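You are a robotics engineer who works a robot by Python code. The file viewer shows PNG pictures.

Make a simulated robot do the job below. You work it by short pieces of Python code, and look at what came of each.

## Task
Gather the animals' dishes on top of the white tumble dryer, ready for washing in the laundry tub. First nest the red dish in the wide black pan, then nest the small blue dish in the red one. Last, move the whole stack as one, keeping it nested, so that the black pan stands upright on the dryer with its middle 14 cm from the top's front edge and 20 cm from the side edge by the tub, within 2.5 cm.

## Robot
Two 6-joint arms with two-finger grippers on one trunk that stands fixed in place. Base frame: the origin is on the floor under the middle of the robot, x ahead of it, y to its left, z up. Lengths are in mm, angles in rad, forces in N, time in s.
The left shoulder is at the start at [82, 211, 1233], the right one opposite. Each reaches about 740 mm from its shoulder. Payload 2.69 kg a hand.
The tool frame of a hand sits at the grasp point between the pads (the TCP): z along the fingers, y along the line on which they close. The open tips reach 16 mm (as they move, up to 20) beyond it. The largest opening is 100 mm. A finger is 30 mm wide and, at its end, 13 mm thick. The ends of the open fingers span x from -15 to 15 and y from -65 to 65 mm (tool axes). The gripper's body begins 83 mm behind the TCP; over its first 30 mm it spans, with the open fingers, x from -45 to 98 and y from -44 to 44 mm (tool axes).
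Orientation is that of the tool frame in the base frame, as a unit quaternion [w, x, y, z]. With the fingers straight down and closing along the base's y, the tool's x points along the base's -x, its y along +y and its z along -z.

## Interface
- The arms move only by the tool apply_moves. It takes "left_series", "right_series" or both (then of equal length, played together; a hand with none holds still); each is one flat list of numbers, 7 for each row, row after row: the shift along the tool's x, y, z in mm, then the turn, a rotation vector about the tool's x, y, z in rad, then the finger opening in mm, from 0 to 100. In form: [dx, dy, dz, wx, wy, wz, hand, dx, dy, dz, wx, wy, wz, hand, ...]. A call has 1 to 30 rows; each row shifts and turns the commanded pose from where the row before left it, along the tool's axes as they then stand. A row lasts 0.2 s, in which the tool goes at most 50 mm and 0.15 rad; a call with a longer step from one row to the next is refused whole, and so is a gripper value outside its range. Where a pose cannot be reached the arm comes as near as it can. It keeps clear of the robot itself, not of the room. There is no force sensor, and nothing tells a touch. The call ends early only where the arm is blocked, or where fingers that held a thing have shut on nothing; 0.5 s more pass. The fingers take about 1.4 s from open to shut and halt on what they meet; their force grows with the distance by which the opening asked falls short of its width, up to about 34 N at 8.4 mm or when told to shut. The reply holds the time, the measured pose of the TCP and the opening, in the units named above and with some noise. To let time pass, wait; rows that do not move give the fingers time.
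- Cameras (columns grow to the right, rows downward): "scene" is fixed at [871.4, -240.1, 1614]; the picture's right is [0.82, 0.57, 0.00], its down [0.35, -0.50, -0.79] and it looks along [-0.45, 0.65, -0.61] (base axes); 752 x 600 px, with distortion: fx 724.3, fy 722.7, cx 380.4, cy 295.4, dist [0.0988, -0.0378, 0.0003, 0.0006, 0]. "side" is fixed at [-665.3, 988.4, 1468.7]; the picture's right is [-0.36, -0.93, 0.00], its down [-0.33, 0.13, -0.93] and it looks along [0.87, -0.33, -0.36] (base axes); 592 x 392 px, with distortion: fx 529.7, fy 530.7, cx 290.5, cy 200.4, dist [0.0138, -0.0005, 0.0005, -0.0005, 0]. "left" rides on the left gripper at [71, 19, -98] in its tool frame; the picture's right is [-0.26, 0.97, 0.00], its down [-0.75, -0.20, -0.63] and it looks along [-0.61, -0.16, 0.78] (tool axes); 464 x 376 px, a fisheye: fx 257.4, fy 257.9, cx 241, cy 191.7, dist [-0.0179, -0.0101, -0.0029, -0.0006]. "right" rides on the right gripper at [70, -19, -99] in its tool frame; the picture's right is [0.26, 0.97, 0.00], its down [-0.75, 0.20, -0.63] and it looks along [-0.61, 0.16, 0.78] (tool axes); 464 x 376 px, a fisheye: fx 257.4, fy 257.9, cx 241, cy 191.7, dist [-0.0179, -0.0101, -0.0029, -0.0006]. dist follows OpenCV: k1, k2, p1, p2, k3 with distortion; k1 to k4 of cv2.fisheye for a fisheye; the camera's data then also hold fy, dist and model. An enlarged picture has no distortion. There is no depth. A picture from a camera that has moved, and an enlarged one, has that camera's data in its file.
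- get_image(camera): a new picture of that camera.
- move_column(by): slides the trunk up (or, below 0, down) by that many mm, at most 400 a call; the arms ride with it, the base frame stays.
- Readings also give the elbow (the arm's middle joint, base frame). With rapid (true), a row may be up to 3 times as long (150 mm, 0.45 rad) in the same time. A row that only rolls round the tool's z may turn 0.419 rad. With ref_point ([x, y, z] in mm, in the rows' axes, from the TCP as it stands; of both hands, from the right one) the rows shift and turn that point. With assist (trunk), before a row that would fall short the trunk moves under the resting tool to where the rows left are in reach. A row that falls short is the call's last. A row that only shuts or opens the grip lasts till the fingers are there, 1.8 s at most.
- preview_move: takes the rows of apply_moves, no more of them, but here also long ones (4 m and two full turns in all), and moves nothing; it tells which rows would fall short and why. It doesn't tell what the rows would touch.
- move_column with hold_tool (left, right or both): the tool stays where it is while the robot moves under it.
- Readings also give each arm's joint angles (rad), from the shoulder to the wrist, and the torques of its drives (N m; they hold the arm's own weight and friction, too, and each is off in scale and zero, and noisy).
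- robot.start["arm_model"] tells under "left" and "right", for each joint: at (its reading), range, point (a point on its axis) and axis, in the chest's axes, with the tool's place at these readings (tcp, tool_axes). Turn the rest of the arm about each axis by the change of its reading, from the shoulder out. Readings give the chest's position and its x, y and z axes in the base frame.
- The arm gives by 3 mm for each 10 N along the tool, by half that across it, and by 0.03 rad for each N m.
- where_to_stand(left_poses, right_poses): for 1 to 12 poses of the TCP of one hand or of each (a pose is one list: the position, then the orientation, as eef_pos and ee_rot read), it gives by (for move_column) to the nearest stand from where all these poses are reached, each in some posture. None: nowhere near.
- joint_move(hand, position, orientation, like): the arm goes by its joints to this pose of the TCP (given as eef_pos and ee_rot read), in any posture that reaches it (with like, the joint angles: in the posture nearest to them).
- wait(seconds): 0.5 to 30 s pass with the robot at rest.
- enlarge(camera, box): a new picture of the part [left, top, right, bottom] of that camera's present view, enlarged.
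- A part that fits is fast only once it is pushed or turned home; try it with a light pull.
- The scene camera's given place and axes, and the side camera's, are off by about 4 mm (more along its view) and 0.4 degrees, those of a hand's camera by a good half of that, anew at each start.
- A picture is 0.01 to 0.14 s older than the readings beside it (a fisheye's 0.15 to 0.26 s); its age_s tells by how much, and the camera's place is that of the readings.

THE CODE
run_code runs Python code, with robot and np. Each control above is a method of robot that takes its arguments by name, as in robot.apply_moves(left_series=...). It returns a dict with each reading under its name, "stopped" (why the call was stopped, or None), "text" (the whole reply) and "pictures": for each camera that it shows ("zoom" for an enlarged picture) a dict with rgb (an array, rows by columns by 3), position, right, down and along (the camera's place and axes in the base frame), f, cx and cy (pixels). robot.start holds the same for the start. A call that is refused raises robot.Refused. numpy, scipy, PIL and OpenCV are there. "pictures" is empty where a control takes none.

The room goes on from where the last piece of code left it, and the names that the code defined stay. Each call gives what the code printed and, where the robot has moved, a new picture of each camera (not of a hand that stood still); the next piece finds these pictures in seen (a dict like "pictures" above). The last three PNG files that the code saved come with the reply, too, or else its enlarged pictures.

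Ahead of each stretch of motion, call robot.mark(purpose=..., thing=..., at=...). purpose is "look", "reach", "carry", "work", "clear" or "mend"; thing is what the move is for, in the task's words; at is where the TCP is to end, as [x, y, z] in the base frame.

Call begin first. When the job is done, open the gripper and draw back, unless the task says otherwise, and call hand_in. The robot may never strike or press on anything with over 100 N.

Request:
begin()

```text
The code runs in /workdir/runs/start0.
time_s: 0.0
left_eef_pos: [188.5, 261.7, 1231.8]
left_ee_rot: [-0.002, 0.001, 1.0, 0.0]
left_finger_gap: 100.0
left_joint angles: [0.684, 2.121, 0.0, 2.304, -0.707, 1.705, -2.328]
left_joint torques: [2.35, 5.04, 0.3, -3.77, 0.79, 0.05, -0.04]
left_elbow: [58.1, 456.8, 1384.1]
right_eef_pos: [549.4, 15.1, 1102.4]
right_ee_rot: [-0.002, 0.0, 1.0, 0.0]
right_finger_gap: 99.9
right_joint angles: [1.508, 0.005, 0.0, 0.604, -2.843, 2.011, -2.707]
right_joint torques: [14.09, 3.83, -0.3, 3.27, 0.79, -0.01, -0.02]
right_elbow: [364.5, -124.8, 1229.7]
trunk travel left (down, up): [-787.0, 153.0]
chest position: [-0.2, -0.4, 1230.7]
chest axes: [[1.0, 0.0, -0.0001], [0.0, 1.0, -0.0002], [0.0001, 0.0002, 1.0]]
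at 0 s; pictures: scene, right, left, side
```

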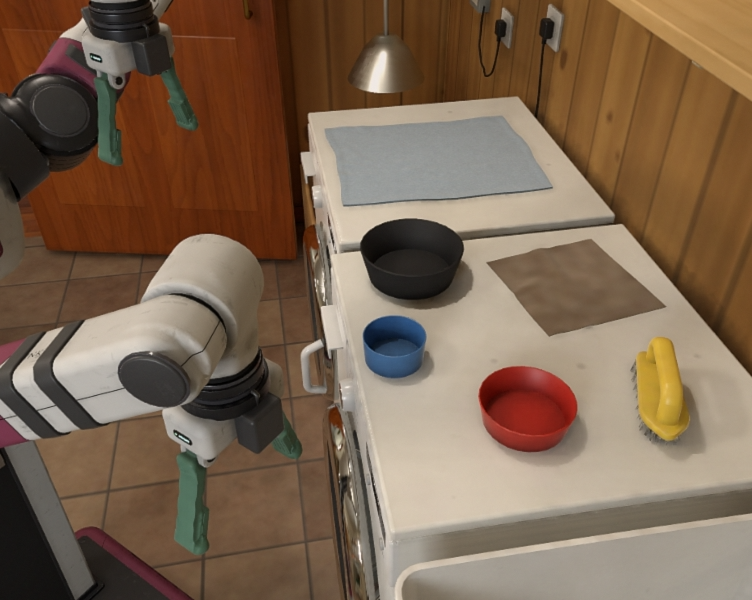

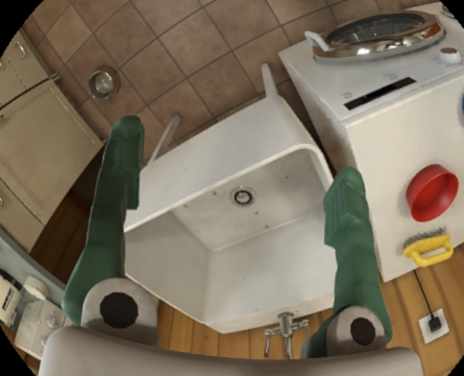

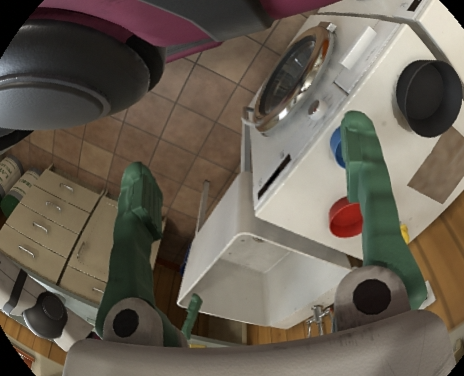

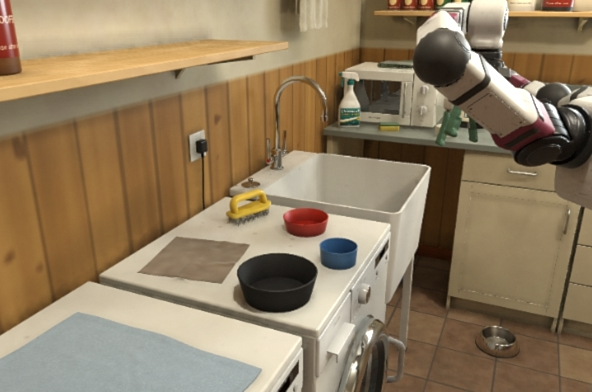

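```python
import numpy as np, cv2
from PIL import Image
s=robot.start
print(s.keys())
for k,v in s['pictures'].items():
    print(k,{a:(b if a!='rgb' else b.shape) for a,b in v.items()})
print(s['arm_model'])
z1=robot.enlarge(camera='scene',box=[330,190,610,470])
print({a:(b if a!='rgb' else b.shape) for a,b in z1['pictures']['zoom'].items()})
z2=robot.enlarge(camera='side',box=[210,180,410,350])
print(z2['text'])
```

```text
dict_keys(['stopped', 'text', 'time_s', 'left_eef_pos', 'left_ee_rot', 'left_finger_gap', 'left_joint angles', 'left_joint torques', 'left_elbow', 'right_eef_pos', 'right_ee_rot', 'right_finger_gap', 'right_joint angles', 'right_joint torques', 'right_elbow', 'trunk travel left (down, up)', 'chest position', 'chest axes', 'pictures', 'arm_model'])
scene {'position': array([ 871.4, -240.1, 1614. ]), 'right': array([0.8228, 0.5683, 0.    ]), 'down': array([ 0.3459, -0.5008, -0.7934]), 'along': array([-0.4509,  0.6529, -0.6086]), 'f': 724.3, 'cx': 380.4, 'cy': 295.4, 'fy': 722.7, 'dist': array([ 0.0988, -0.0378,  0.0003,  0.0006,  0.    ]), 'model': 'radial', 'age_s': 0.026, 'rgb': (600, 752, 3)}
right {'position': array([ 478.6,   -4.3, 1199.6]), 'right': array([-0.2591,  0.9659, -0.002 ]), 'down': array([0.7519, 0.203 , 0.6273]), 'along': array([ 0.6063,  0.161 , -0.7788]), 'f': 257.4, 'cx': 241.0, 'cy': 191.7, 'fy': 257.9, 'dist': array([-0.0179, -0.0101, -0.0029, -0.0006]), 'model': 'fisheye', 'age_s': 0.214, 'rgb': (376, 464, 3)}
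left {'position': array([ 118.4,  279.1, 1330.5]), 'right': array([ 2.578e-01,  9.662e-01, -5.000e-04]), 'down': array([ 0.7501, -0.1998,  0.6303]), 'along': array([ 0.609 , -0.1629, -0.7762]), 'f': 257.4, 'cx': 241.0, 'cy': 191.7, 'fy': 257.9, 'dist': array([-0.0179, -0.0101, -0.0029, -0.0006]), 'model': 'fisheye', 'age_s': 0.206, 'rgb': (376, 464, 3)}
side {'position': array([-665.3,  988.4, 1468.7]), 'right': array([-0.3556, -0.9346,  0.    ]), 'down': array([-0.3343,  0.1272, -0.9339]), 'along': array([ 0.8728, -0.3321, -0.3577]), 'f': 529.7, 'cx': 290.5, 'cy': 200.4, 'fy': 530.7, 'dist': array([ 0.0138, -0.0005,  0.0005, -0.0005,  0.    ]), 'model': 'radial', 'age_s': 0.03, 'rgb': (392, 592, 3)}
{'left': {'at': [0.68399, 2.12145, 0.0, 2.30418, -0.70651, 1.70588, -2.32897], 'range': [[-1.15192, 2.96706], [-0.40143, 2.56563], [0.0, 0.0], [0.03491, 2.51327], [-2.86234, 2.86234], [-2.00713, 2.00713], [-3.00197, 3.00197]], 'point': [[69.8, 147.8, 0.1], [81.8, 210.8, 4.2], [68.3, 285.7, 44.7], [58.1, 455.5, 156.0], [120.4, 415.6, 186.8], [188.0, 261.2, 208.3], [187.9, 261.3, 153.3]], 'axis': [[0.0, -0.9553, -0.2957], [0.775, -0.1868, 0.6037], [0.0, 0.0, 0.0], [0.6122, 0.4589, -0.6439], [-0.6807, 0.7202, -0.1339], [0.7268, 0.6868, -0.0007], [0.0009, 0.0, 1.0]], 'slides': [False, False, False, False, False, False, False], 'tcp': [187.8, 261.3, 3.3], 'tool_axes': [[-1.0, 0.001, 0.0009], [0.001, 1.0, 0.0], [-0.0009, 0.0, -1.0]]}, 'right': {'at': [1.50814, 0.00576, 0.0, 0.60406, -2.84314, 2.00992, -2.70701], 'range': [[-1.15192, 2.96706], [-0.40143, 2.56563], [0.0, 0.0], [0.03491, 2.51327], [-2.86234, 2.86234], [-2.00713, 2.00713], [-3.00197, 3.00197]], 'point': [[69.8, -148.2, 0.0], [88.8, -207.2, 17.0], [171.2, -184.8, 4.7], [365.2, -124.4, 2.2], [440.6, -98.4, 10.3], [548.2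, 14.2, 78.2], [548.1, 14.2, 23.2]], 'axis': [[0.0, -0.9554, 0.2954], [-0.0625, -0.2948, -0.9535], [0.0, 0.0, 0.0], [0.2895, -0.9197, 0.2653], [0.8217, 0.3809, 0.424], [-0.4211, 0.907, 0.001], [-0.0017, 0.0004, -1.0]], 'slides': [False, False, False, False, False, False, False], 'tcp': [547.8, 14.3, -126.8], 'tool_axes': [[-1.0, -0.0001, 0.0017], [-0.0001, 1.0, 0.0004], [-0.0017, 0.0004, -1.0]]}}
{'position': array([ 871.4, -240.1, 1614. ]), 'right': array([0.8228, 0.5683, 0.    ]), 'down': array([ 0.3459, -0.5008, -0.7934]), 'along': array([-0.4509,  0.6529, -0.6086]), 'f': 1553.7, 'cx': 186.1, 'cy': 226.0, 'age_s': 0.026, 'rgb': (599, 752, 3)}
2.32 times; it has an f, cx and cy of its own
at 0 s; pictures: 002_zoom.png, 003_zoom.png
```

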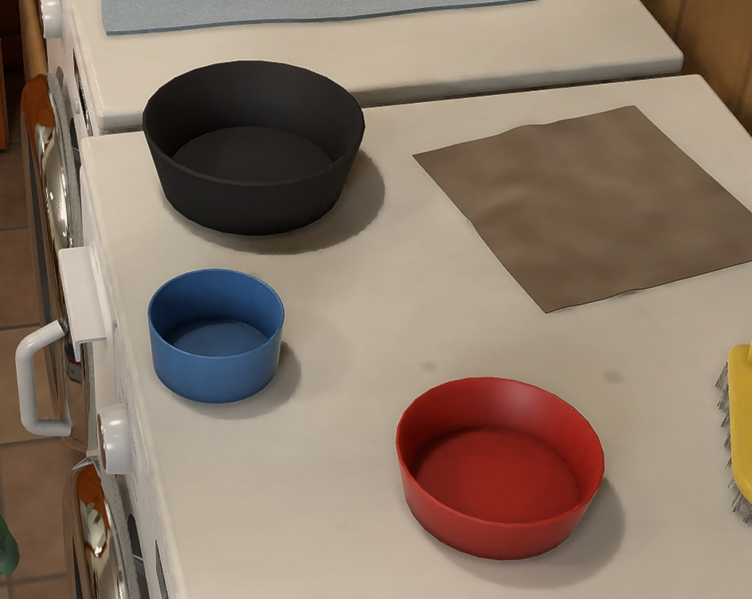

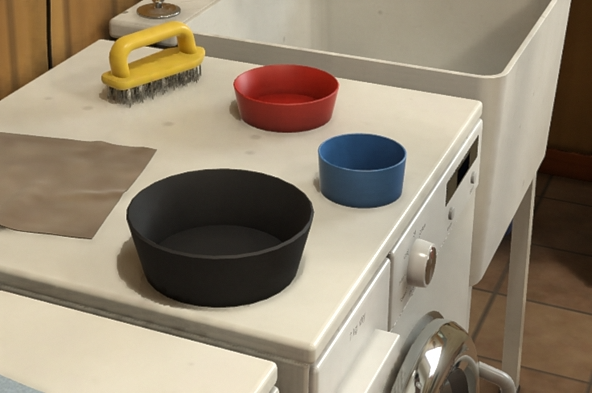

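```python
def proj(cam,P):
    P=np.atleast_2d(np.array(P,float))
    d=P-cam['position']
    x=d@cam['right'];y=d@cam['down'];z=d@cam['along']
    a=x/z;b=y/z
    m=cam.get('model')
    if m=='radial':
        k1,k2,p1,p2,k3=cam['dist'];r2=a*a+b*b
        f=1+k1*r2+k2*r2**2+k3*r2**3
        a,b=a*f+2*p1*a*b+p2*(r2+2*a*a), b*f+p1*(r2+2*b*b)+2*p2*a*b
    elif m=='fisheye':
        r=np.hypot(x,y);t=np.arctan2(r,z);k=cam['dist']
        td=t*(1+k[0]*t**2+k[1]*t**4+k[2]*t**6+k[3]*t**8)
        a=x/np.maximum(r,1e-9)*td;b=y/np.maximum(r,1e-9)*td
    return np.c_[cam['f']*a+cam['cx'],cam.get('fy',cam['f'])*b+cam['cy']]
def ray(cam,uv):
    uv=np.atleast_2d(np.array(uv,float))
    K=np.array([[cam['f'],0,cam['cx']],[0,cam.get('fy',cam['f']),cam['cy']],[0,0,1]])
    m=cam.get('model')
    if m=='radial':
        n=cv2.undistortPoints(uv[:,None,:],K,np.array(cam['dist']))[:,0]
    elif m=='fisheye':
        n=cv2.fisheye.undistortPoints(uv[:,None,:],K,np.array(cam['dist']))[:,0]
    else:
        n=(uv-[cam['cx'],cam['cy']])/[cam['f'],cam.get('fy',cam['f'])]
    d=n[:,:1]*cam['right']+n[:,1:]*cam['down']+cam['along']
    return d/np.linalg.norm(d,axis=1)[:,None]
def onz(cam,uv,z):
    d=ray(cam,uv);t=(z-cam['position'][2])/d[:,2]
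    return cam['position']+d*t[:,None]
def tri(obs):
    A=np.zeros((3,3));b=np.zeros(3)
    for c,uv in obs:
        d=ray(c,uv)[0];M=np.eye(3)-np.outer(d,d);A+=M;b+=M@c['position']
    p=np.linalg.solve(A,b)
    return p,[np.linalg.norm(np.cross(p-c['position'],ray(c,uv)[0])) for c,uv in obs]
P0=s['pictures']
sc,sd=P0['scene'],P0['side']
print(tri([(sc,(412,246)),(sd,(278,271))]))
print(tri([(sc,(394,335)),(sd,(339,246))]))
print(tri([(sc,(528,400)),(sd,(305.5,216))]))
print(tri([(sc,(391,535)),(sd,(390,225))]))
print(tri([(sc,(333,254)),(sd,(318,333))]))
print(tri([(sc,(621,224)),(sd,(99,276))]))
for a,b in [((487,262),(250,244)),((549,335),(176,237)),((664,307),(176,237)),((591,239),(138,272)),((487,262),(222,283)),((549,335),(250,244))]:
    print(a,b,tri([(sc,a),(sd,b)]))
Z={}
def zoom(name,cam,box):
    r=robot.enlarge(camera=cam,box=box)
    Z[name]=r['pictures']['zoom']
    return Z[name]
zoom('sc_black','scene',[350,208,476,308])
zoom('sc_blue','scene',[332,298,458,398])
zoom('sc_red','scene',[465,358,591,458])
```

```text
(array([313.99079456, 652.2747825 , 910.9200201 ]), [np.float64(7.882904044289371), np.float64(7.882904044289401)])
(array([408.88193575, 456.36375846, 893.1714155 ]), [np.float64(6.18785170076095), np.float64(6.187851700760949)])
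(array([633.2537276 , 453.48674651, 886.59772122]), [np.float64(5.845374932517484), np.float64(5.845374932517644)])
(array([579.6069107 , 201.09967781, 838.5483727 ]), [np.float64(2.418742601671182), np.float64(2.418742601671315)])
(array([154.74012318, 626.73874589, 847.38811642]), [np.float64(9.302262909422051), np.float64(9.302262909422055)])
(array([ 561.15535657, 1023.32689263,  847.73396032]), [np.float64(10.2629988591212), np.float64(10.262998859121357)])
(487, 262) (250, 244) (array([449.97194455, 673.68542368, 918.75186112]), [np.float64(6.456356178963708), np.float64(6.456356178963573)])
(549, 335) (176, 237) (array([593.20570077, 769.71557767, 835.13365985]), [np.float64(74.44908098617577), np.float64(74.44908098617591)])
(664, 307) (176, 237) (array([711.76992855, 812.69296068, 848.55679209]), [np.float64(7.879199856831162), np.float64(7.879199856831087)])
(591, 239) (138, 272) (array([535.99601525, 933.93779798, 852.87720307]), [np.float64(9.34693310739921), np.float64(9.346933107399531)])
(487, 262) (222, 283) (array([409.66799637, 757.68383127, 852.73834369]), [np.float64(9.024484055601604), np.float64(9.024484055601611)])
(549, 335) (250, 244) (array([586.74833654, 635.3554644 , 851.60312157]), [np.float64(7.596064883033633), np.float64(7.5960648830336535)])
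at 0 s; pictures: 004_zoom.png, 005_zoom.png, 006_zoom.png
```

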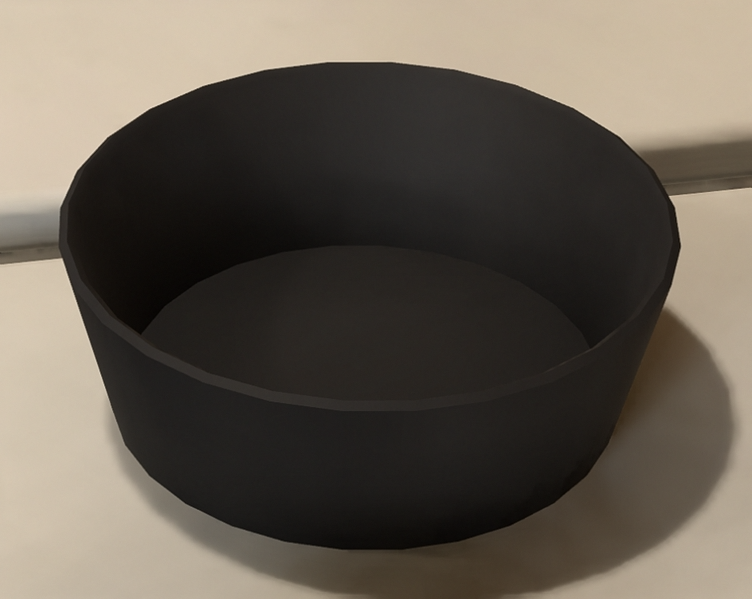

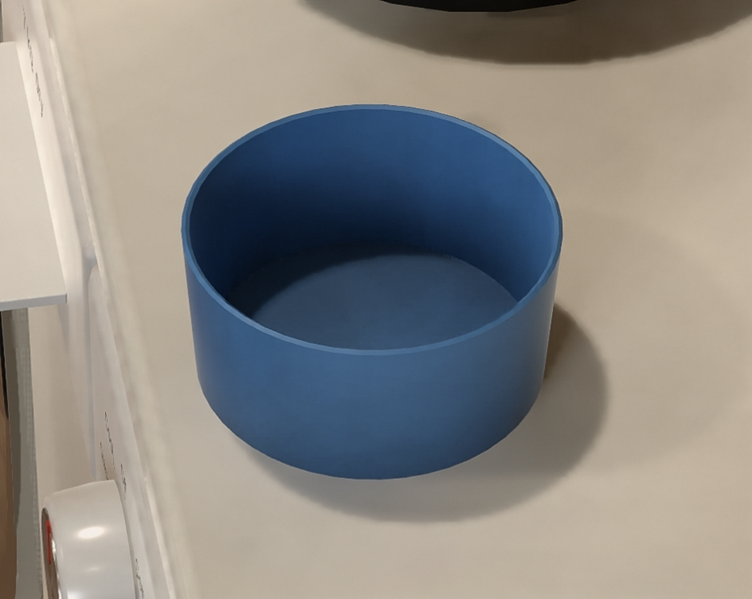

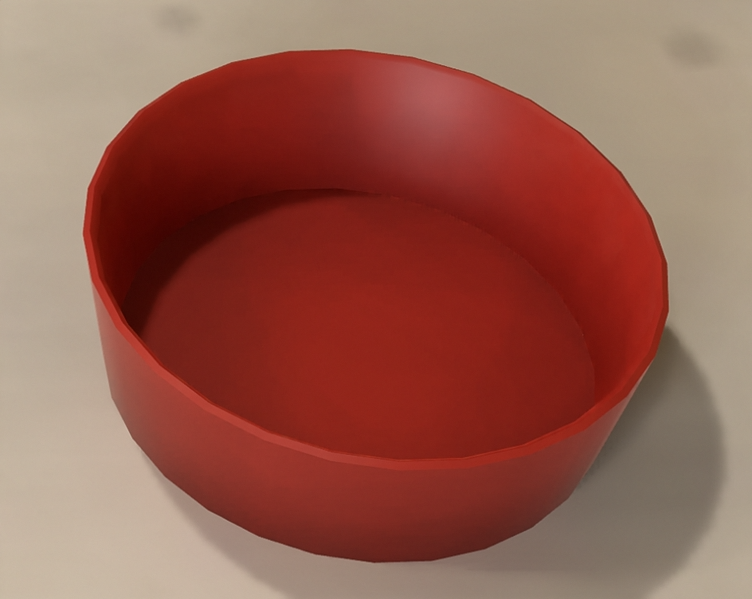

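```python
zoom('sd_black','side',[228,248,328,314])
zoom('sd_blue','side',[290,220,390,286])
zoom('sd_red','side',[256,190,356,256])
```

```text
at 0 s; pictures: 007_zoom.png, 008_zoom.png, 009_zoom.png
```

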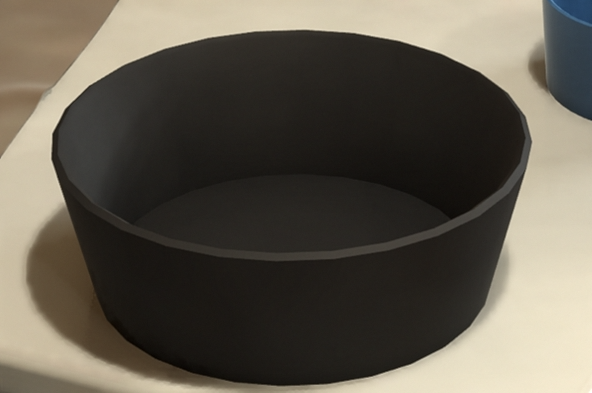

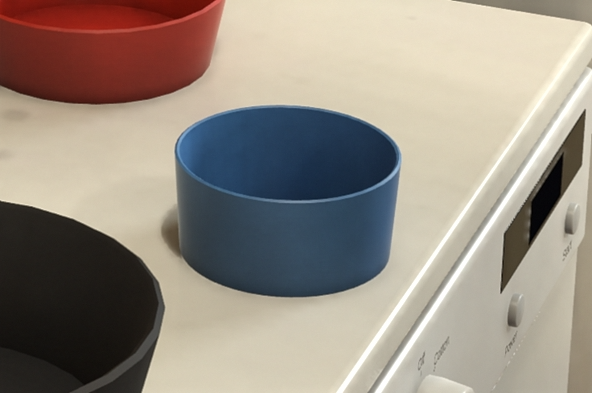

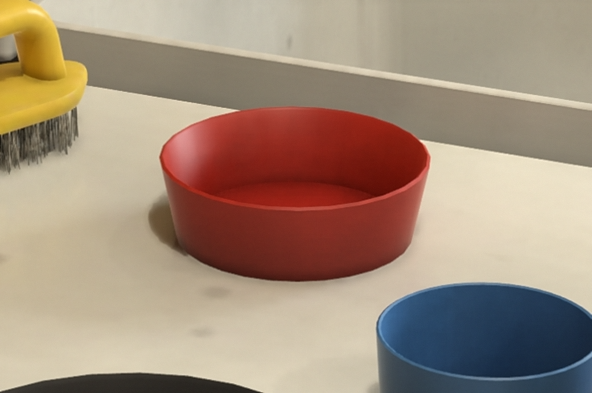

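```python
zoom('r_red','right',[384,160,464,225])
zoom('l_black','left',[364,55,464,140])
zoom('r_top','right',[300,60,464,300])
```

```text
at 0 s; pictures: 010_zoom.png, 011_zoom.png, 012_zoom.png
```

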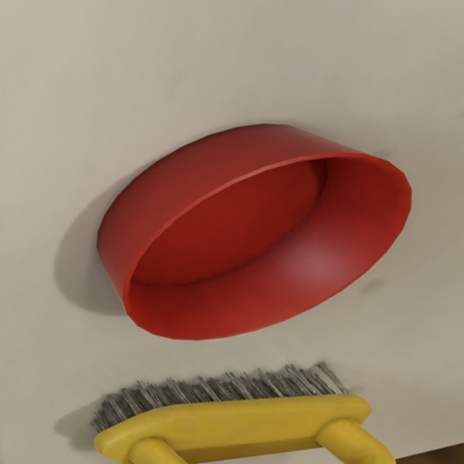

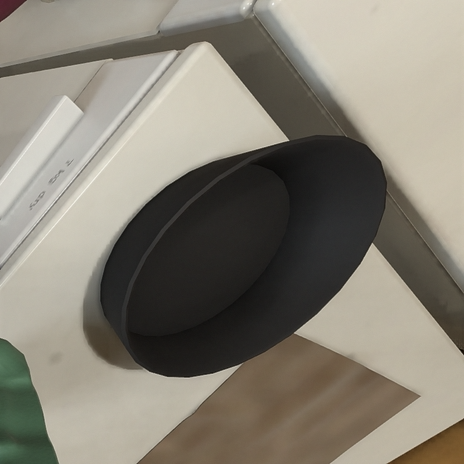

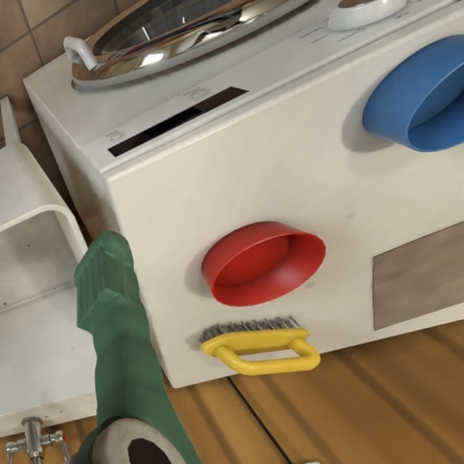

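```python
zoom('l_top','left',[240,10,464,270])
zoom('sc_cloth','scene',[475,200,685,360])
zoom('sd_cloth','side',[90,200,260,310])
```

```text
at 0 s; pictures: 013_zoom.png, 014_zoom.png, 015_zoom.png
```

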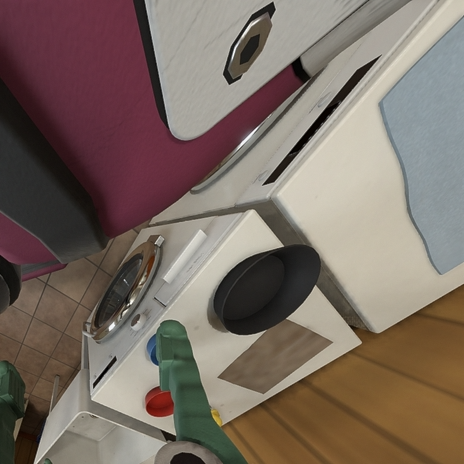

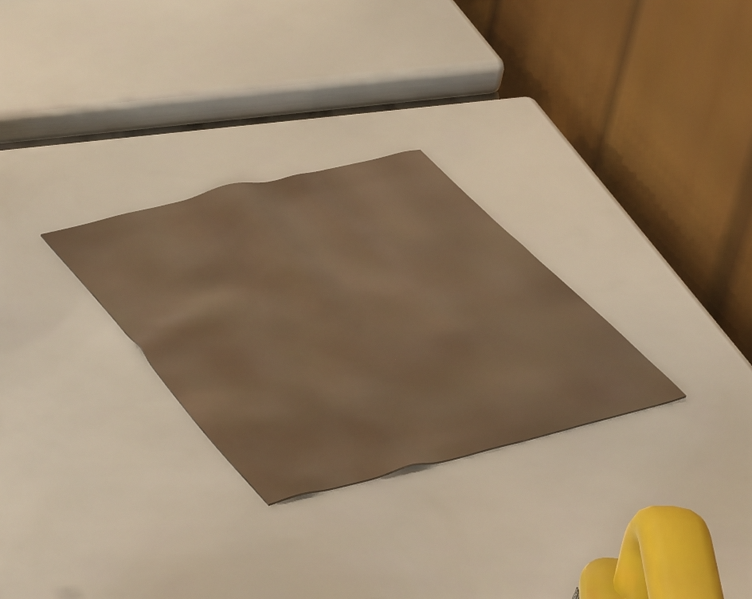

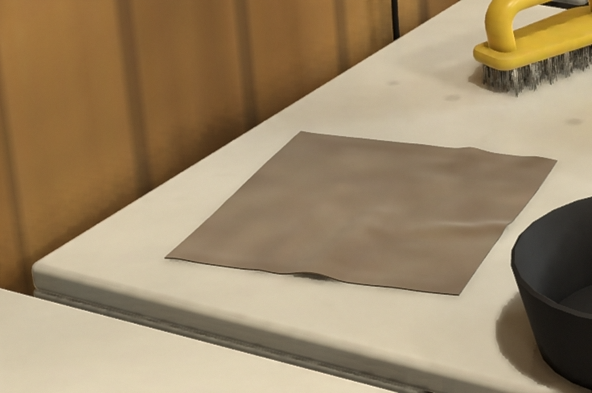

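```python
zoom('sc_corner','scene',[335,460,485,580])
zoom('sd_corner','side',[335,200,435,266])
zoom('r_corner','right',[320,70,430,160])
```

```text
at 0 s; pictures: 016_zoom.png, 017_zoom.png, 018_zoom.png
```

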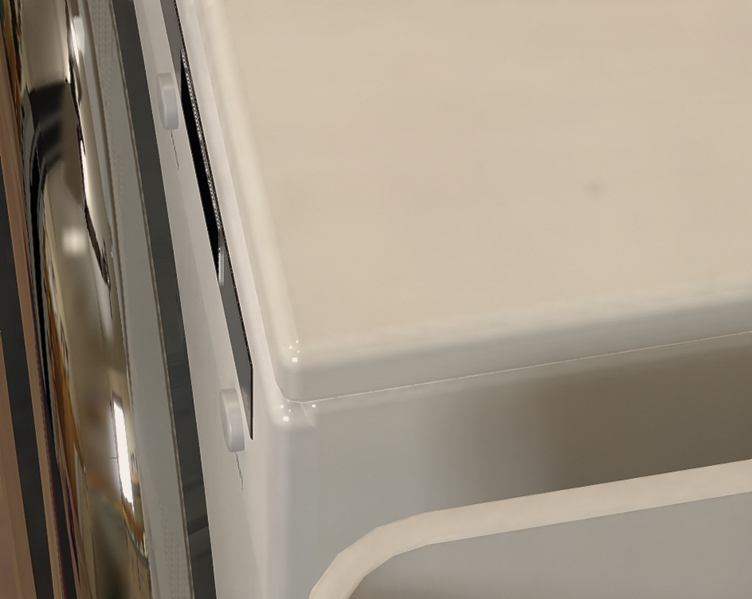

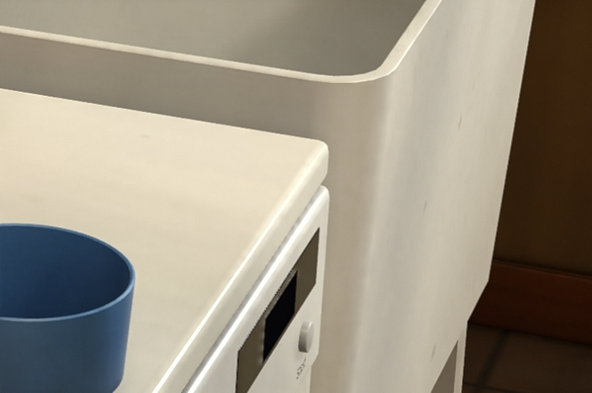

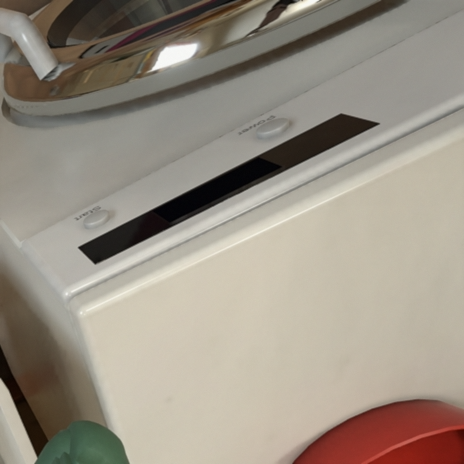

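```python
zoom('sc_corner2','scene',[285,225,411,325])
zoom('sd_corner2','side',[275,295,375,361])
zoom('l_corner','left',[232,145,322,235])
```

```text
at 0 s; pictures: 019_zoom.png, 020_zoom.png, 021_zoom.png
```

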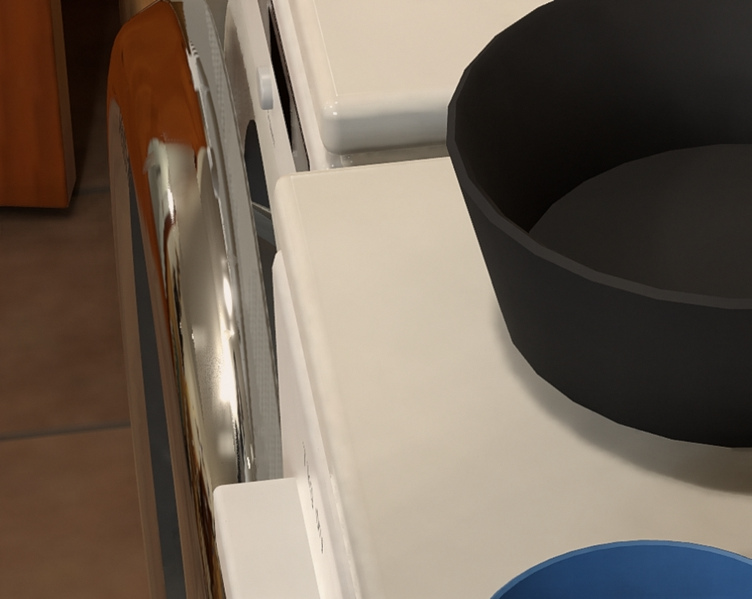

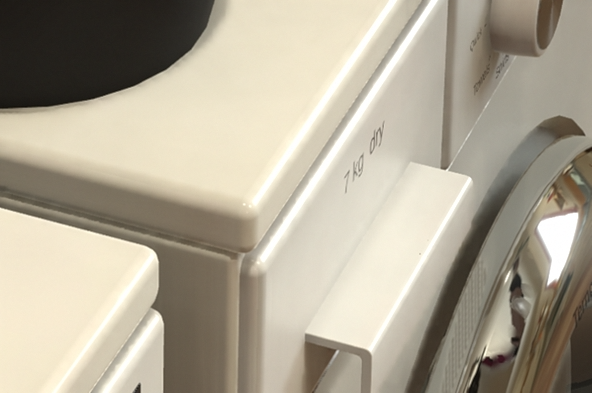

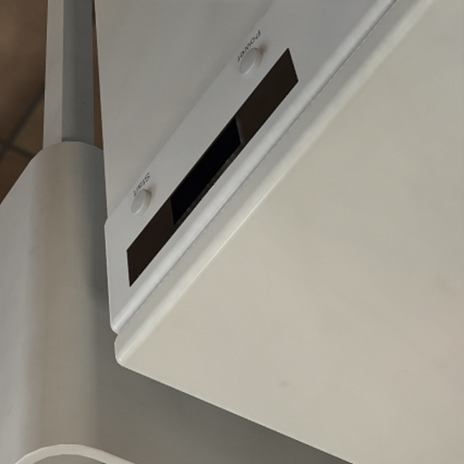

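```python
from scipy.optimize import least_squares
from scipy.spatial.transform import Rotation as Rot
pts={
'A':[('sc_cloth',(40.5,235)),('sd_cloth',(458.5,295))],
'B':[('sc_cloth',(269,504.5)),('sd_cloth',(557,160)),('l_top',(218,377)),('r_top',(373,256))],
'C':[('sc_cloth',(686,397)),('sd_cloth',(301,131.5)),('l_top',(264,395)),('r_top',(374,330))],
'D':[('sc_cloth',(420,150)),('sd_cloth',(164.5,257.5)),('l_top',(333,342)),('l_black',(421,397))],
'd1':[('r_corner',(95,265)),('l_corner',(130,287)),('sd_corner',(319,228))],
'd2':[('r_corner',(78,247)),('l_corner',(127,251)),('sd_corner',(315,284)),('sc_corner',(252,440))],
'd3':[('r_corner',(380,124)),('l_corner',(298,81))],
'd4':[('r_corner',(341,113.5)),('l_corner',(289,47.5))],
'st':[('sc_corner',(594,188)),('sd_corner',(145,135)),('r_corner',(166,400)),('l_corner',(283,383))],
}
circ={
('black','rim'):{'sc_black':[(60,210),(77,170),(112,133),(160,103),(265,69),(330,62),(395,63),(460,71),(575,109),(620,137),(655,172),(675,207),(680,245),(60,248),(148,358),(203,383),(266,401),(338,410),(408,411),(478,402),(545,383)],
 'sd_black':[(52,135),(66,109),(98,80),(160,50),(250,32),(300,30),(390,39),(470,68),(507,94),(531,140),(509,193),(474,218),(425,240),(360,255),(290,261),(218,257),(152,242),(98,218),(52,160)],
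 'l_black':[(315,136),(345,137),(368,147),(383,165),(387,192),(376,237),(340,290),(294,334),(242,364),(190,377),(150,372),(129,345),(124,310),(142,257),(180,208),(228,168),(270,146)]},
('black','base'):{'sc_black':[(124,440),(150,475),(187,503),(232,526),(286,542),(345,549),(405,549),(462,541),(514,525),(557,500),(589,472),(610,438)],
 'sd_black':[(108,322),(135,346),(175,367),(225,380),(282,385),(340,382),(393,370),(438,350),(470,326),(487,300)],
 'l_black':[(100,290),(110,254),(135,216),(168,185),(205,164)]},
('blue','rim'):{'sc_blue':[(182,230),(195,182),(240,140),(300,113),(372,104),(440,113),(500,139),(545,180),(562,230),(545,281),(500,321),(440,346),(372,355),(300,345),(240,317),(197,275)],
 'sd_blue':[(175,150),(195,123),(235,108),(280,105),(330,111),(375,127),(401,158),(383,184),(340,199),(295,203),(245,198),(200,181)]},
('blue','base'):{'sc_blue':[(201,390),(230,430),(290,465),(372,479),(450,467),(510,431),(540,388)],
 'sd_blue':[(184,260),(215,283),(255,294),(290,296),(335,292),(370,280),(388,263)]},
('red','rim'):{'sc_red':[(84,233),(88,188),(106,147),(139,110),(182,81),(232,62),(290,51),(350,50),(412,56),(472,72),(530,96),(580,130),(622,171),(651,217),(667,264),(668,311),(654,357),(625,398),(580,433),(524,457),(458,470),(390,470),(322,460),(256,438),(195,407),(145,369),(110,325),(90,279)],
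 'sd_red':[(160,156),(175,134),(215,116),(280,107),(345,111),(400,127),(431,156),(418,181),(380,200),(330,209),(280,211),(225,203),(180,186)],
 'r_red':[(412,194),(404,173),(385,160),(355,153),(315,155),(270,165),(225,185),(180,217),(145,255),(123,295),(128,318),(150,334),(195,340),(250,332),(310,309),(365,272),(402,230)]},
('red','base'):{'sc_red':[(112,398),(133,438),(166,477),(208,511),(260,537),(316,554),(375,562),(432,560),(485,548),(532,527),(568,498)],
 'sd_red':[(182,250),(205,265),(245,277),(295,281),(345,277),(385,265),(410,246)],
 'r_red':[(97,243),(105,213),(130,183),(170,153),(215,133),(260,124),(285,125)]},
}
def camof(n): return {'sc':'scene','sd':'side','l':'left','r':'right'}[n.split('_')[0]]
CN=['scene','side','left','right']
def corr(c,d):
    R=Rot.from_rotvec(d[3:]).as_matrix()
    c=dict(c);c['position']=c['position']+d[:3]
    for k in('right','down','along'):c[k]=R@c[k]
    return c
pn=list(pts);dn=['black','red','blue']
x0=np.r_[np.zeros(24),np.concatenate([tri([(Z[n],uv) for n,uv in pts[p]])[0] for p in pn]),[314,652,88,75,910],[633,453,65,55,887],[409,456,47,45,895],850]
def unpack(x):
    D={c:x[6*i:6*i+6] for i,c in enumerate(CN)};o=24
    Pp={p:x[o+3*i:o+3*i+3] for i,p in enumerate(pn)};o+=3*len(pn)
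    Di={d:x[o+5*i:o+5*i+5] for i,d in enumerate(dn)}
    return D,Pp,Di,x[-1]
th=np.linspace(0,2*np.pi,361)
def circ3(cx,cy,r,z): return np.c_[cx+r*np.cos(th),cy+r*np.sin(th),np.full_like(th,z)]
def dist_curve(uv,q):
    uv=np.array(uv,float);out=[]
    for p in uv:
        i=np.argmin(((q[:-1]+q[1:])/2-p).__pow__(2).sum(1));t=q[i+1]-q[i];t/=np.linalg.norm(t)
        out.append(t[0]*(p-q[i])[1]-t[1]*(p-q[i])[0])
    return np.array(out)
def res(x,verbose=False):
    D,Pp,Di,zt=unpack(x);r=[]
    for c in CN:
        k=1 if c in('scene','side') else .6
        r+=list(D[c][:3]/(4*k))+list(D[c][3:]/(np.radians(.35)*k))
    for p in pn:
        for n,uv in pts[p]:
            e=(proj(corr(Z[n],D[camof(n)]),Pp[p])[0]-uv);r+=list(e/1.2)
            if verbose:print(p,n,e.round(1))
    r.append((Pp['st'][2]-zt)/.5)
    for p in 'ABCD': r.append((Pp[p][2]-zt-1)/1.)
    for (d,w),o in circ.items():
        cx,cy,r1,r0,zr=Di[d]
        C=circ3(cx,cy,r1,zr) if w=='rim' else circ3(cx,cy,r0,zt)
        for n,uv in o.items():
            e=dist_curve(uv,proj(corr(Z[n],D[camof(n)]),C));r+=list(e/2.5)
            if verbose:print(d,w,n,e.mean().round(1),e.std().round(1))
    return np.array(r)
sol=least_squares(res,x0,loss='soft_l1',x_scale='jac')
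res(sol.x,True)
D,Pp,Di,zt=unpack(sol.x)
np.set_printoptions(suppress=True,precision=3,linewidth=160)
for c in CN:print(c,D[c][:3],np.degrees(D[c][3:]))
print(Pp);print(Di,zt)
cov=np.linalg.inv(sol.jac.T@sol.jac);print(np.sqrt(np.diag(cov))[-16:])
```

```text
A sc_cloth [ 0. -0.]
A sd_cloth [ 0. -0.]
B sc_cloth [-0.2 -0.2]
B sd_cloth [-0.1  0.3]
B l_top [-1.   0.6]
B r_top [-0.1  1.3]
C sc_cloth [-0.  -0.2]
C sd_cloth [-0.1 -0. ]
C l_top [-0.8 -1. ]
C r_top [-0.4  0.2]
D sc_cloth [0.1 0.1]
D sd_cloth [ 0.  -0.3]
D l_top [0.6 0.2]
D l_black [-0.2 -0.6]
d1 r_corner [-0.1 -0.1]
d1 l_corner [-0.2 -0.2]
d1 sd_corner [-0.3 -0.3]
d2 r_corner [-0.2  0.3]
d2 l_corner [-0.2 -0.8]
d2 sd_corner [ 0.1 -0.3]
d2 sc_corner [ 0.2 -0.1]
d3 r_corner [-0.  -0.1]
d3 l_corner [0.1 0.1]
d4 r_corner [0.1 0.3]
d4 l_corner [-0.2 -0.2]
st sc_corner [-0.   0.6]
st sd_corner [0.8 0.8]
st r_corner [3.1 0.1]
st l_corner [0.7 1. ]
black rim sc_black 0.2 0.6
black rim sd_black 0.0 0.8
black rim l_black -0.4 1.4
black base sc_black 0.1 0.7
black base sd_black -0.2 0.4
black base l_black 0.2 0.3
blue rim sc_blue -0.1 0.7
blue rim sd_blue 0.3 0.5
blue base sc_blue -0.1 0.5
blue base sd_blue 0.0 0.6
red rim sc_red 0.3 1.2
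red rim sd_red 0.0 0.7
red rim r_red -1.1 1.8
red base sc_red -0.1 0.4
red base sd_red 0.6 0.5
red base r_red -0.1 0.4
scene [ 0.522  1.649 -0.557] [-0.492 -0.078  0.325]
side [-1.582 -1.129  1.37 ] [-0.108 -0.353 -0.054]
left [ 0.516 -0.333  0.523] [ 0.013  0.151 -0.113]
right [-0.161  0.173 -0.823] [ 0.047  0.005 -0.165]
{'A': array([411.763, 748.151, 852.557]), 'B': array([590.126, 625.635, 852.476]), 'C': array([715.02 , 802.431, 852.678]), 'D': array([536.785, 926.819, 852.53 ]), 'd1': array([565.491, 205.701, 813.009]), 'd2': array([565.153, 205.673, 782.211]), 'd3': array([459.702, 311.622, 812.678]), 'd4': array([459.684, 311.87 , 781.234]), 'st': array([620.682, 275.585, 851.663])}
{'black': array([318.436, 642.922,  89.816,  74.878, 911.419]), 'red': array([635.359, 443.777,  66.079,  57.981, 891.335]), 'blue': array([416.068, 445.208,  47.653,  44.993, 896.467])} 851.5888058330338
[2.043 2.157 0.311 0.447 2.267 2.128 2.08  0.239 0.416 2.353 1.939 1.925 0.233 0.399 2.29  2.401]
at 0 s; pictures: none, as the robot has not moved
```

```python
ZC={n:corr(Z[n],D[camof(n)]) for n in Z}
ub=np.array([1,1,0])/2**.5   # toward back
ul=np.array([-1,1,0])/2**.5  # away from tub
def bl(p): p=np.atleast_2d(p);return np.c_[p@ub,p@ul]
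print('side edge by tub (silhouette from side cam)',bl(onz(ZC['sd_corner'],[(0,89),(160,115),(315,139)],zt-1)))
print('side edge by tub (left cam)',bl(onz(ZC['l_corner'],[(125,367),(240,416),(350,463)],zt-2)))
print('side edge (scene), seam',bl(onz(ZC['sc_corner'],[(320,399),(520,368),(740,334)],zt-22)))
print('side edge (scene), top',bl(onz(ZC['sc_corner'],[(320,358),(520,327),(740,293)],zt-2)))
print('front edge highlight r',bl(onz(ZC['r_corner'],[(82,312),(270,224),(460,134)],zt-2)))
print('front edge highlight l',bl(onz(ZC['l_corner'],[(122,358),(280,176),(425,8)],zt-2)))
print('front edge sd',bl(onz(ZC['sd_corner2'],[(249,208),(420,3)],zt-2)),bl(onz(ZC['sd_corner'],[(325,146),(160,388)],zt-2)))
print('front edge sc silhouette',bl(onz(ZC['sc_corner2'],[(275,188),(362,590)],zt-7)),bl(onz(ZC['sc_corner'],[(279,365),(195,20)],zt-7)))
print('far side edge',bl(onz(ZC['sc_corner2'],[(295,173),(445,157)],zt-1)),bl(onz(ZC['sc_cloth'],[(0,150),(525,97),(752,365)],zt-1)))
for d in dn: print(d,bl([Di[d][0],Di[d][1],0]))
fl={'black':{'sc_black':[(143,331),(175,298),(215,272),(290,250),(350,245),(420,251),(490,271),(550,303),(588,345)],'sd_black':[(137,221),(180,195),(240,178),(295,174),(360,180),(410,195),(450,217)],'l_black':[(260,166),(283,182),(290,210),(275,255),(235,300),(180,330),(140,335)]},
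'red':{'sc_red':[(200,215),(250,195),(310,188),(380,194),(450,212),(510,245),(560,290),(590,350)],'sd_red':[(215,193),(250,184),(295,181),(340,185),(375,195)],'r_red':[(325,175),(318,205),(280,243),(230,272),(180,285),(145,285)]},
'blue':{'sc_blue':[(240,285),(290,252),(370,240),(450,254),(500,283)]}}
for d,o in fl.items():
    f=lambda x:np.concatenate([dist_curve(uv,proj(ZC[n],circ3(Di[d][0],Di[d][1],x[0],x[1]))) for n,uv in o.items()])
    r=least_squares(f,[Di[d][3]-3,zt+4]);print(d,'floor r,z',r.x,r.x[1]-zt,r.fun.std())
# wall thickness
for d,n,uv in [('black','sc_black',[(338,401),(408,402),(68,240),(672,243)]),('red','sc_red',[(390,459),(457,459),(92,235),(660,268)]),('blue','sc_blue',[(372,349),(189,230),(555,230)])]:
    p=onz(ZC[n],uv,Di[d][4]);print(d,Di[d][2]-np.hypot(*(p[:,:2]-Di[d][:2]).T))
scC,sdC=corr(sc,D['scene']),corr(sd,D['side'])
print('brush',onz(scC,[(640,360),(650,440),(685,435)],zt+10), 'lamp?')
print('shelf',tri([(scC,(695,62)),(sdC,(178,72))]))
```

```text
side edge by tub (silhouette from side cam) [[ 722.687 -275.463]
 [ 635.873 -275.502]
 [ 555.436 -277.035]]
side edge by tub (left cam) [[ 554.737 -277.502]
 [ 629.529 -277.769]
 [ 706.209 -278.129]]
side edge (scene), seam [[ 557.888 -276.242]
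 [ 607.962 -276.426]
 [ 663.902 -276.658]]
side edge (scene), top [[ 557.257 -278.226]
 [ 606.57  -278.324]
 [ 661.668 -278.461]]
front edge highlight r [[ 549.148 -275.802]
 [ 549.78  -177.627]
 [ 549.773  -93.804]]
front edge highlight l [[ 549.825 -272.675]
 [ 550.877 -135.228]
 [ 551.347  -33.195]]
front edge sd [[549.448 317.449]
 [539.213 165.329]] [[ 549.141 -272.612]
 [ 548.362   12.078]]
front edge sc silhouette [[547.892 319.083]
 [547.925 122.479]] [[ 547.856 -275.064]
 [ 545.4   -168.403]]
far side edge [[554.195 317.422]
 [601.225 317.714]] [[ 822.455  317.894]
 [1111.83   316.863]
 [1116.157   80.72 ]]
black [[679.782 229.446]]
red [[ 763.065 -135.469]]
blue [[609.014  20.605]]
black floor r,z [ 69.644 857.627] 6.0380735481624015 1.0110445224439826
red floor r,z [ 55.119 855.639] 4.050627231049134 1.1879206420034312
blue floor r,z [ 41.548 855.22 ] 3.6308210556851463 1.0019416888385204
black [4.362 4.163 2.959 2.419]
red [3.327 3.05  2.368 1.726]
blue [1.948 1.805 1.49 ]
brush [[726.116 642.229 861.589]
 [789.178 497.783 861.589]
 [823.351 532.914 861.589]] lamp?
shelf (array([ 670.159,  763.003, 1285.686]), [np.float64(23.005480755699363), np.float64(23.005480755699693)])
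at 0 s; pictures: none, as the robot has not moved
```

```python
zoom('sc_lg','scene',[50,20,240,172])
zoom('sc_rg','scene',[130,400,340,568])
zoom('l_f','left',[60,90,440,376])
for n,p in (('sc_lg',s['left_eef_pos']),('sc_rg',s['right_eef_pos'])):
    c=corr(Z[n],D['scene']);im=Z[n]['rgb'].copy()
    for sy in(-1,1):
        for zz in (-16,0,20,40):
            q=proj(c,[np.array(p)+[dx,sy*dy,zz] for dx,dy in((-15,50),(15,50),(15,63),(-15,63))])
            cv2.polylines(im,[q.round().astype(np.int32)],True,(255,255,0) if zz else (255,0,0),1)
    Image.fromarray(np.hstack([Z[n]['rgb'],im])).save(n+'.png')
Image.fromarray(Z['l_f']['rgb']).save('lf.png')
```

```text
at 0 s; pictures: sc_lg.png, sc_rg.png, lf.png
```

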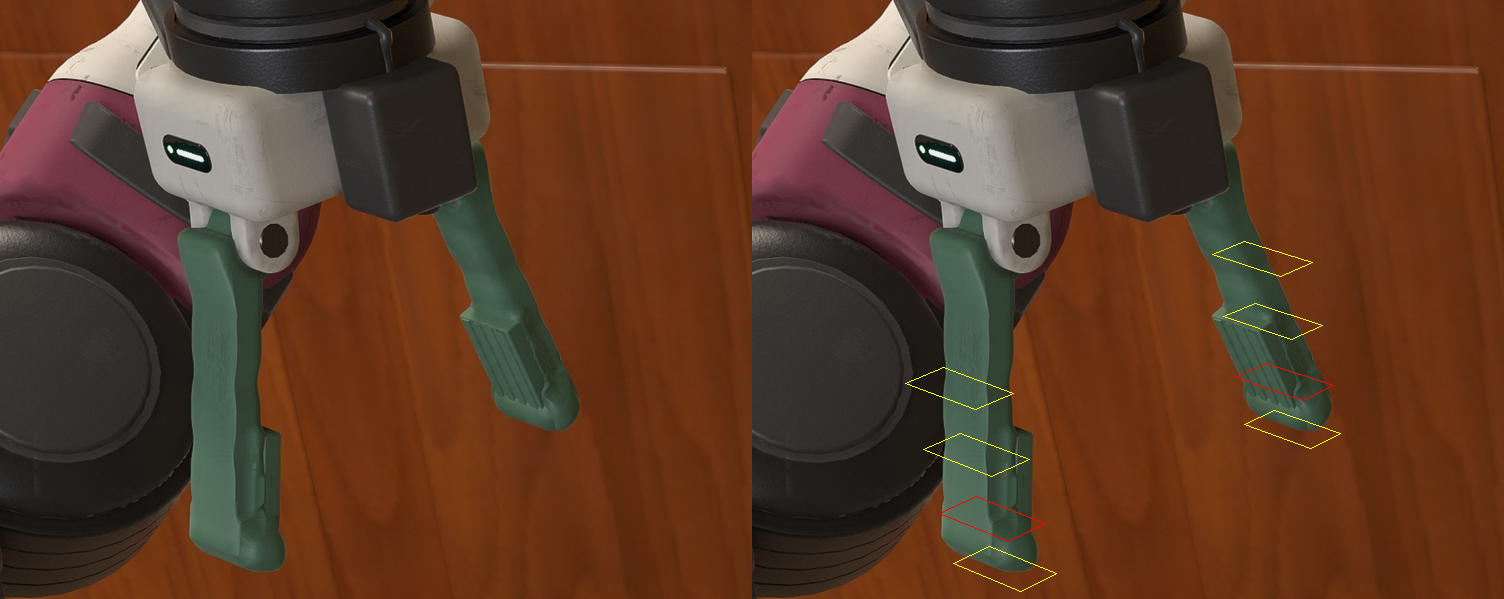

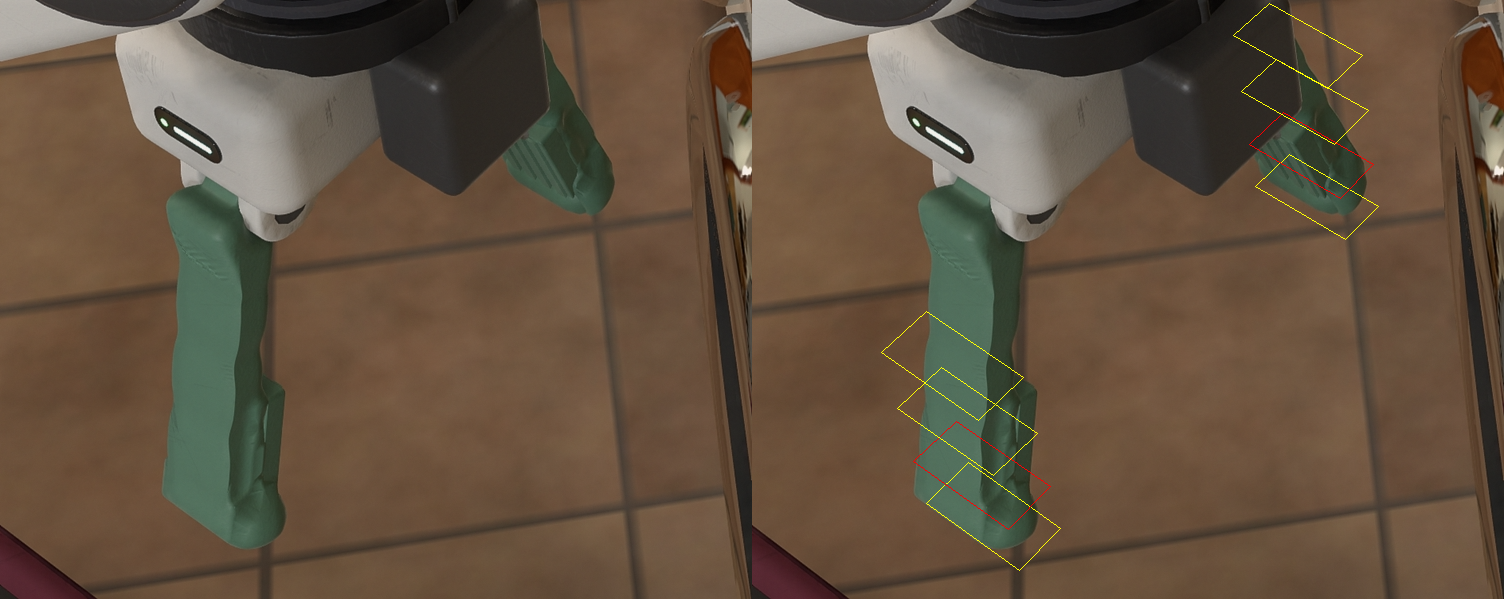

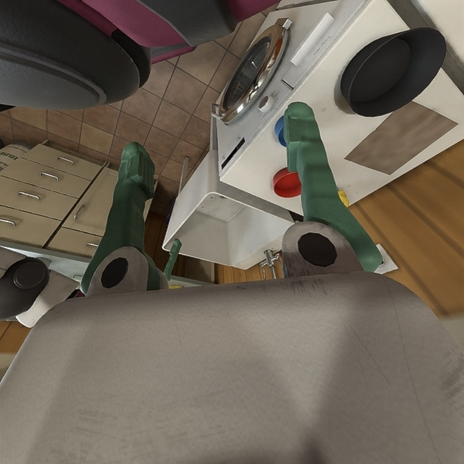

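```python
def q2R(q): return Rot.from_quat([q[1],q[2],q[3],q[0]]).as_matrix()
def R2q(R):
    q=Rot.from_matrix(R).as_quat();return [float(q[3]),float(q[0]),float(q[1]),float(q[2])]
def rect(c,p,R,xt,yr=(-75,75),zr=(-100,30),k=5):
    ys=np.arange(yr[0],yr[1],1/k);zs=np.arange(zr[0],zr[1],1/k)
    Y,Zz=np.meshgrid(ys,zs)
    W=np.array(p)+np.c_[np.full(Y.size,xt),Y.ravel(),Zz.ravel()]@R.T
    uv=proj(c,W).astype(np.float32)
    im=cv2.remap(c['rgb'],uv[:,0].reshape(Y.shape),uv[:,1].reshape(Y.shape),cv2.INTER_CUBIC)
    ov=im.copy()
    for y in range(-70,71,10):
        cv2.line(ov,(int((y-yr[0])*k),0),(int((y-yr[0])*k),im.shape[0]),(255,255,255) if y else (255,0,0),1)
        cv2.putText(ov,str(y),(int((y-yr[0])*k)+2,12),0,.4,(255,255,0))
    for z in range(-100,60,10):
        cv2.line(ov,(0,int((z-zr[0])*k)),(im.shape[1],int((z-zr[0])*k)),(255,255,255) if z else (255,0,0),1)
        cv2.putText(ov,str(z),(2,int((z-zr[0])*k)-2),0,.4,(255,255,0))
    return cv2.addWeighted(im,.65,ov,.35,0)
pL=np.array(s['left_eef_pos']);RL=q2R(s['left_ee_rot'])
Image.fromarray(rect(corr(Z['sc_lg'],D['scene']),pL,RL,-12)).save('a.png')
a=zoom('l_f1','left',[70,150,200,350]);b=zoom('l_f2','left',[310,100,440,330])
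i1=rect(a,pL,RL,12);i2=rect(b,pL,RL,12)
Image.fromarray(np.hstack([i1[:,:375],i2[:,375:]])).save('b.png')
```

```text
at 0 s; pictures: a.png, b.png
```

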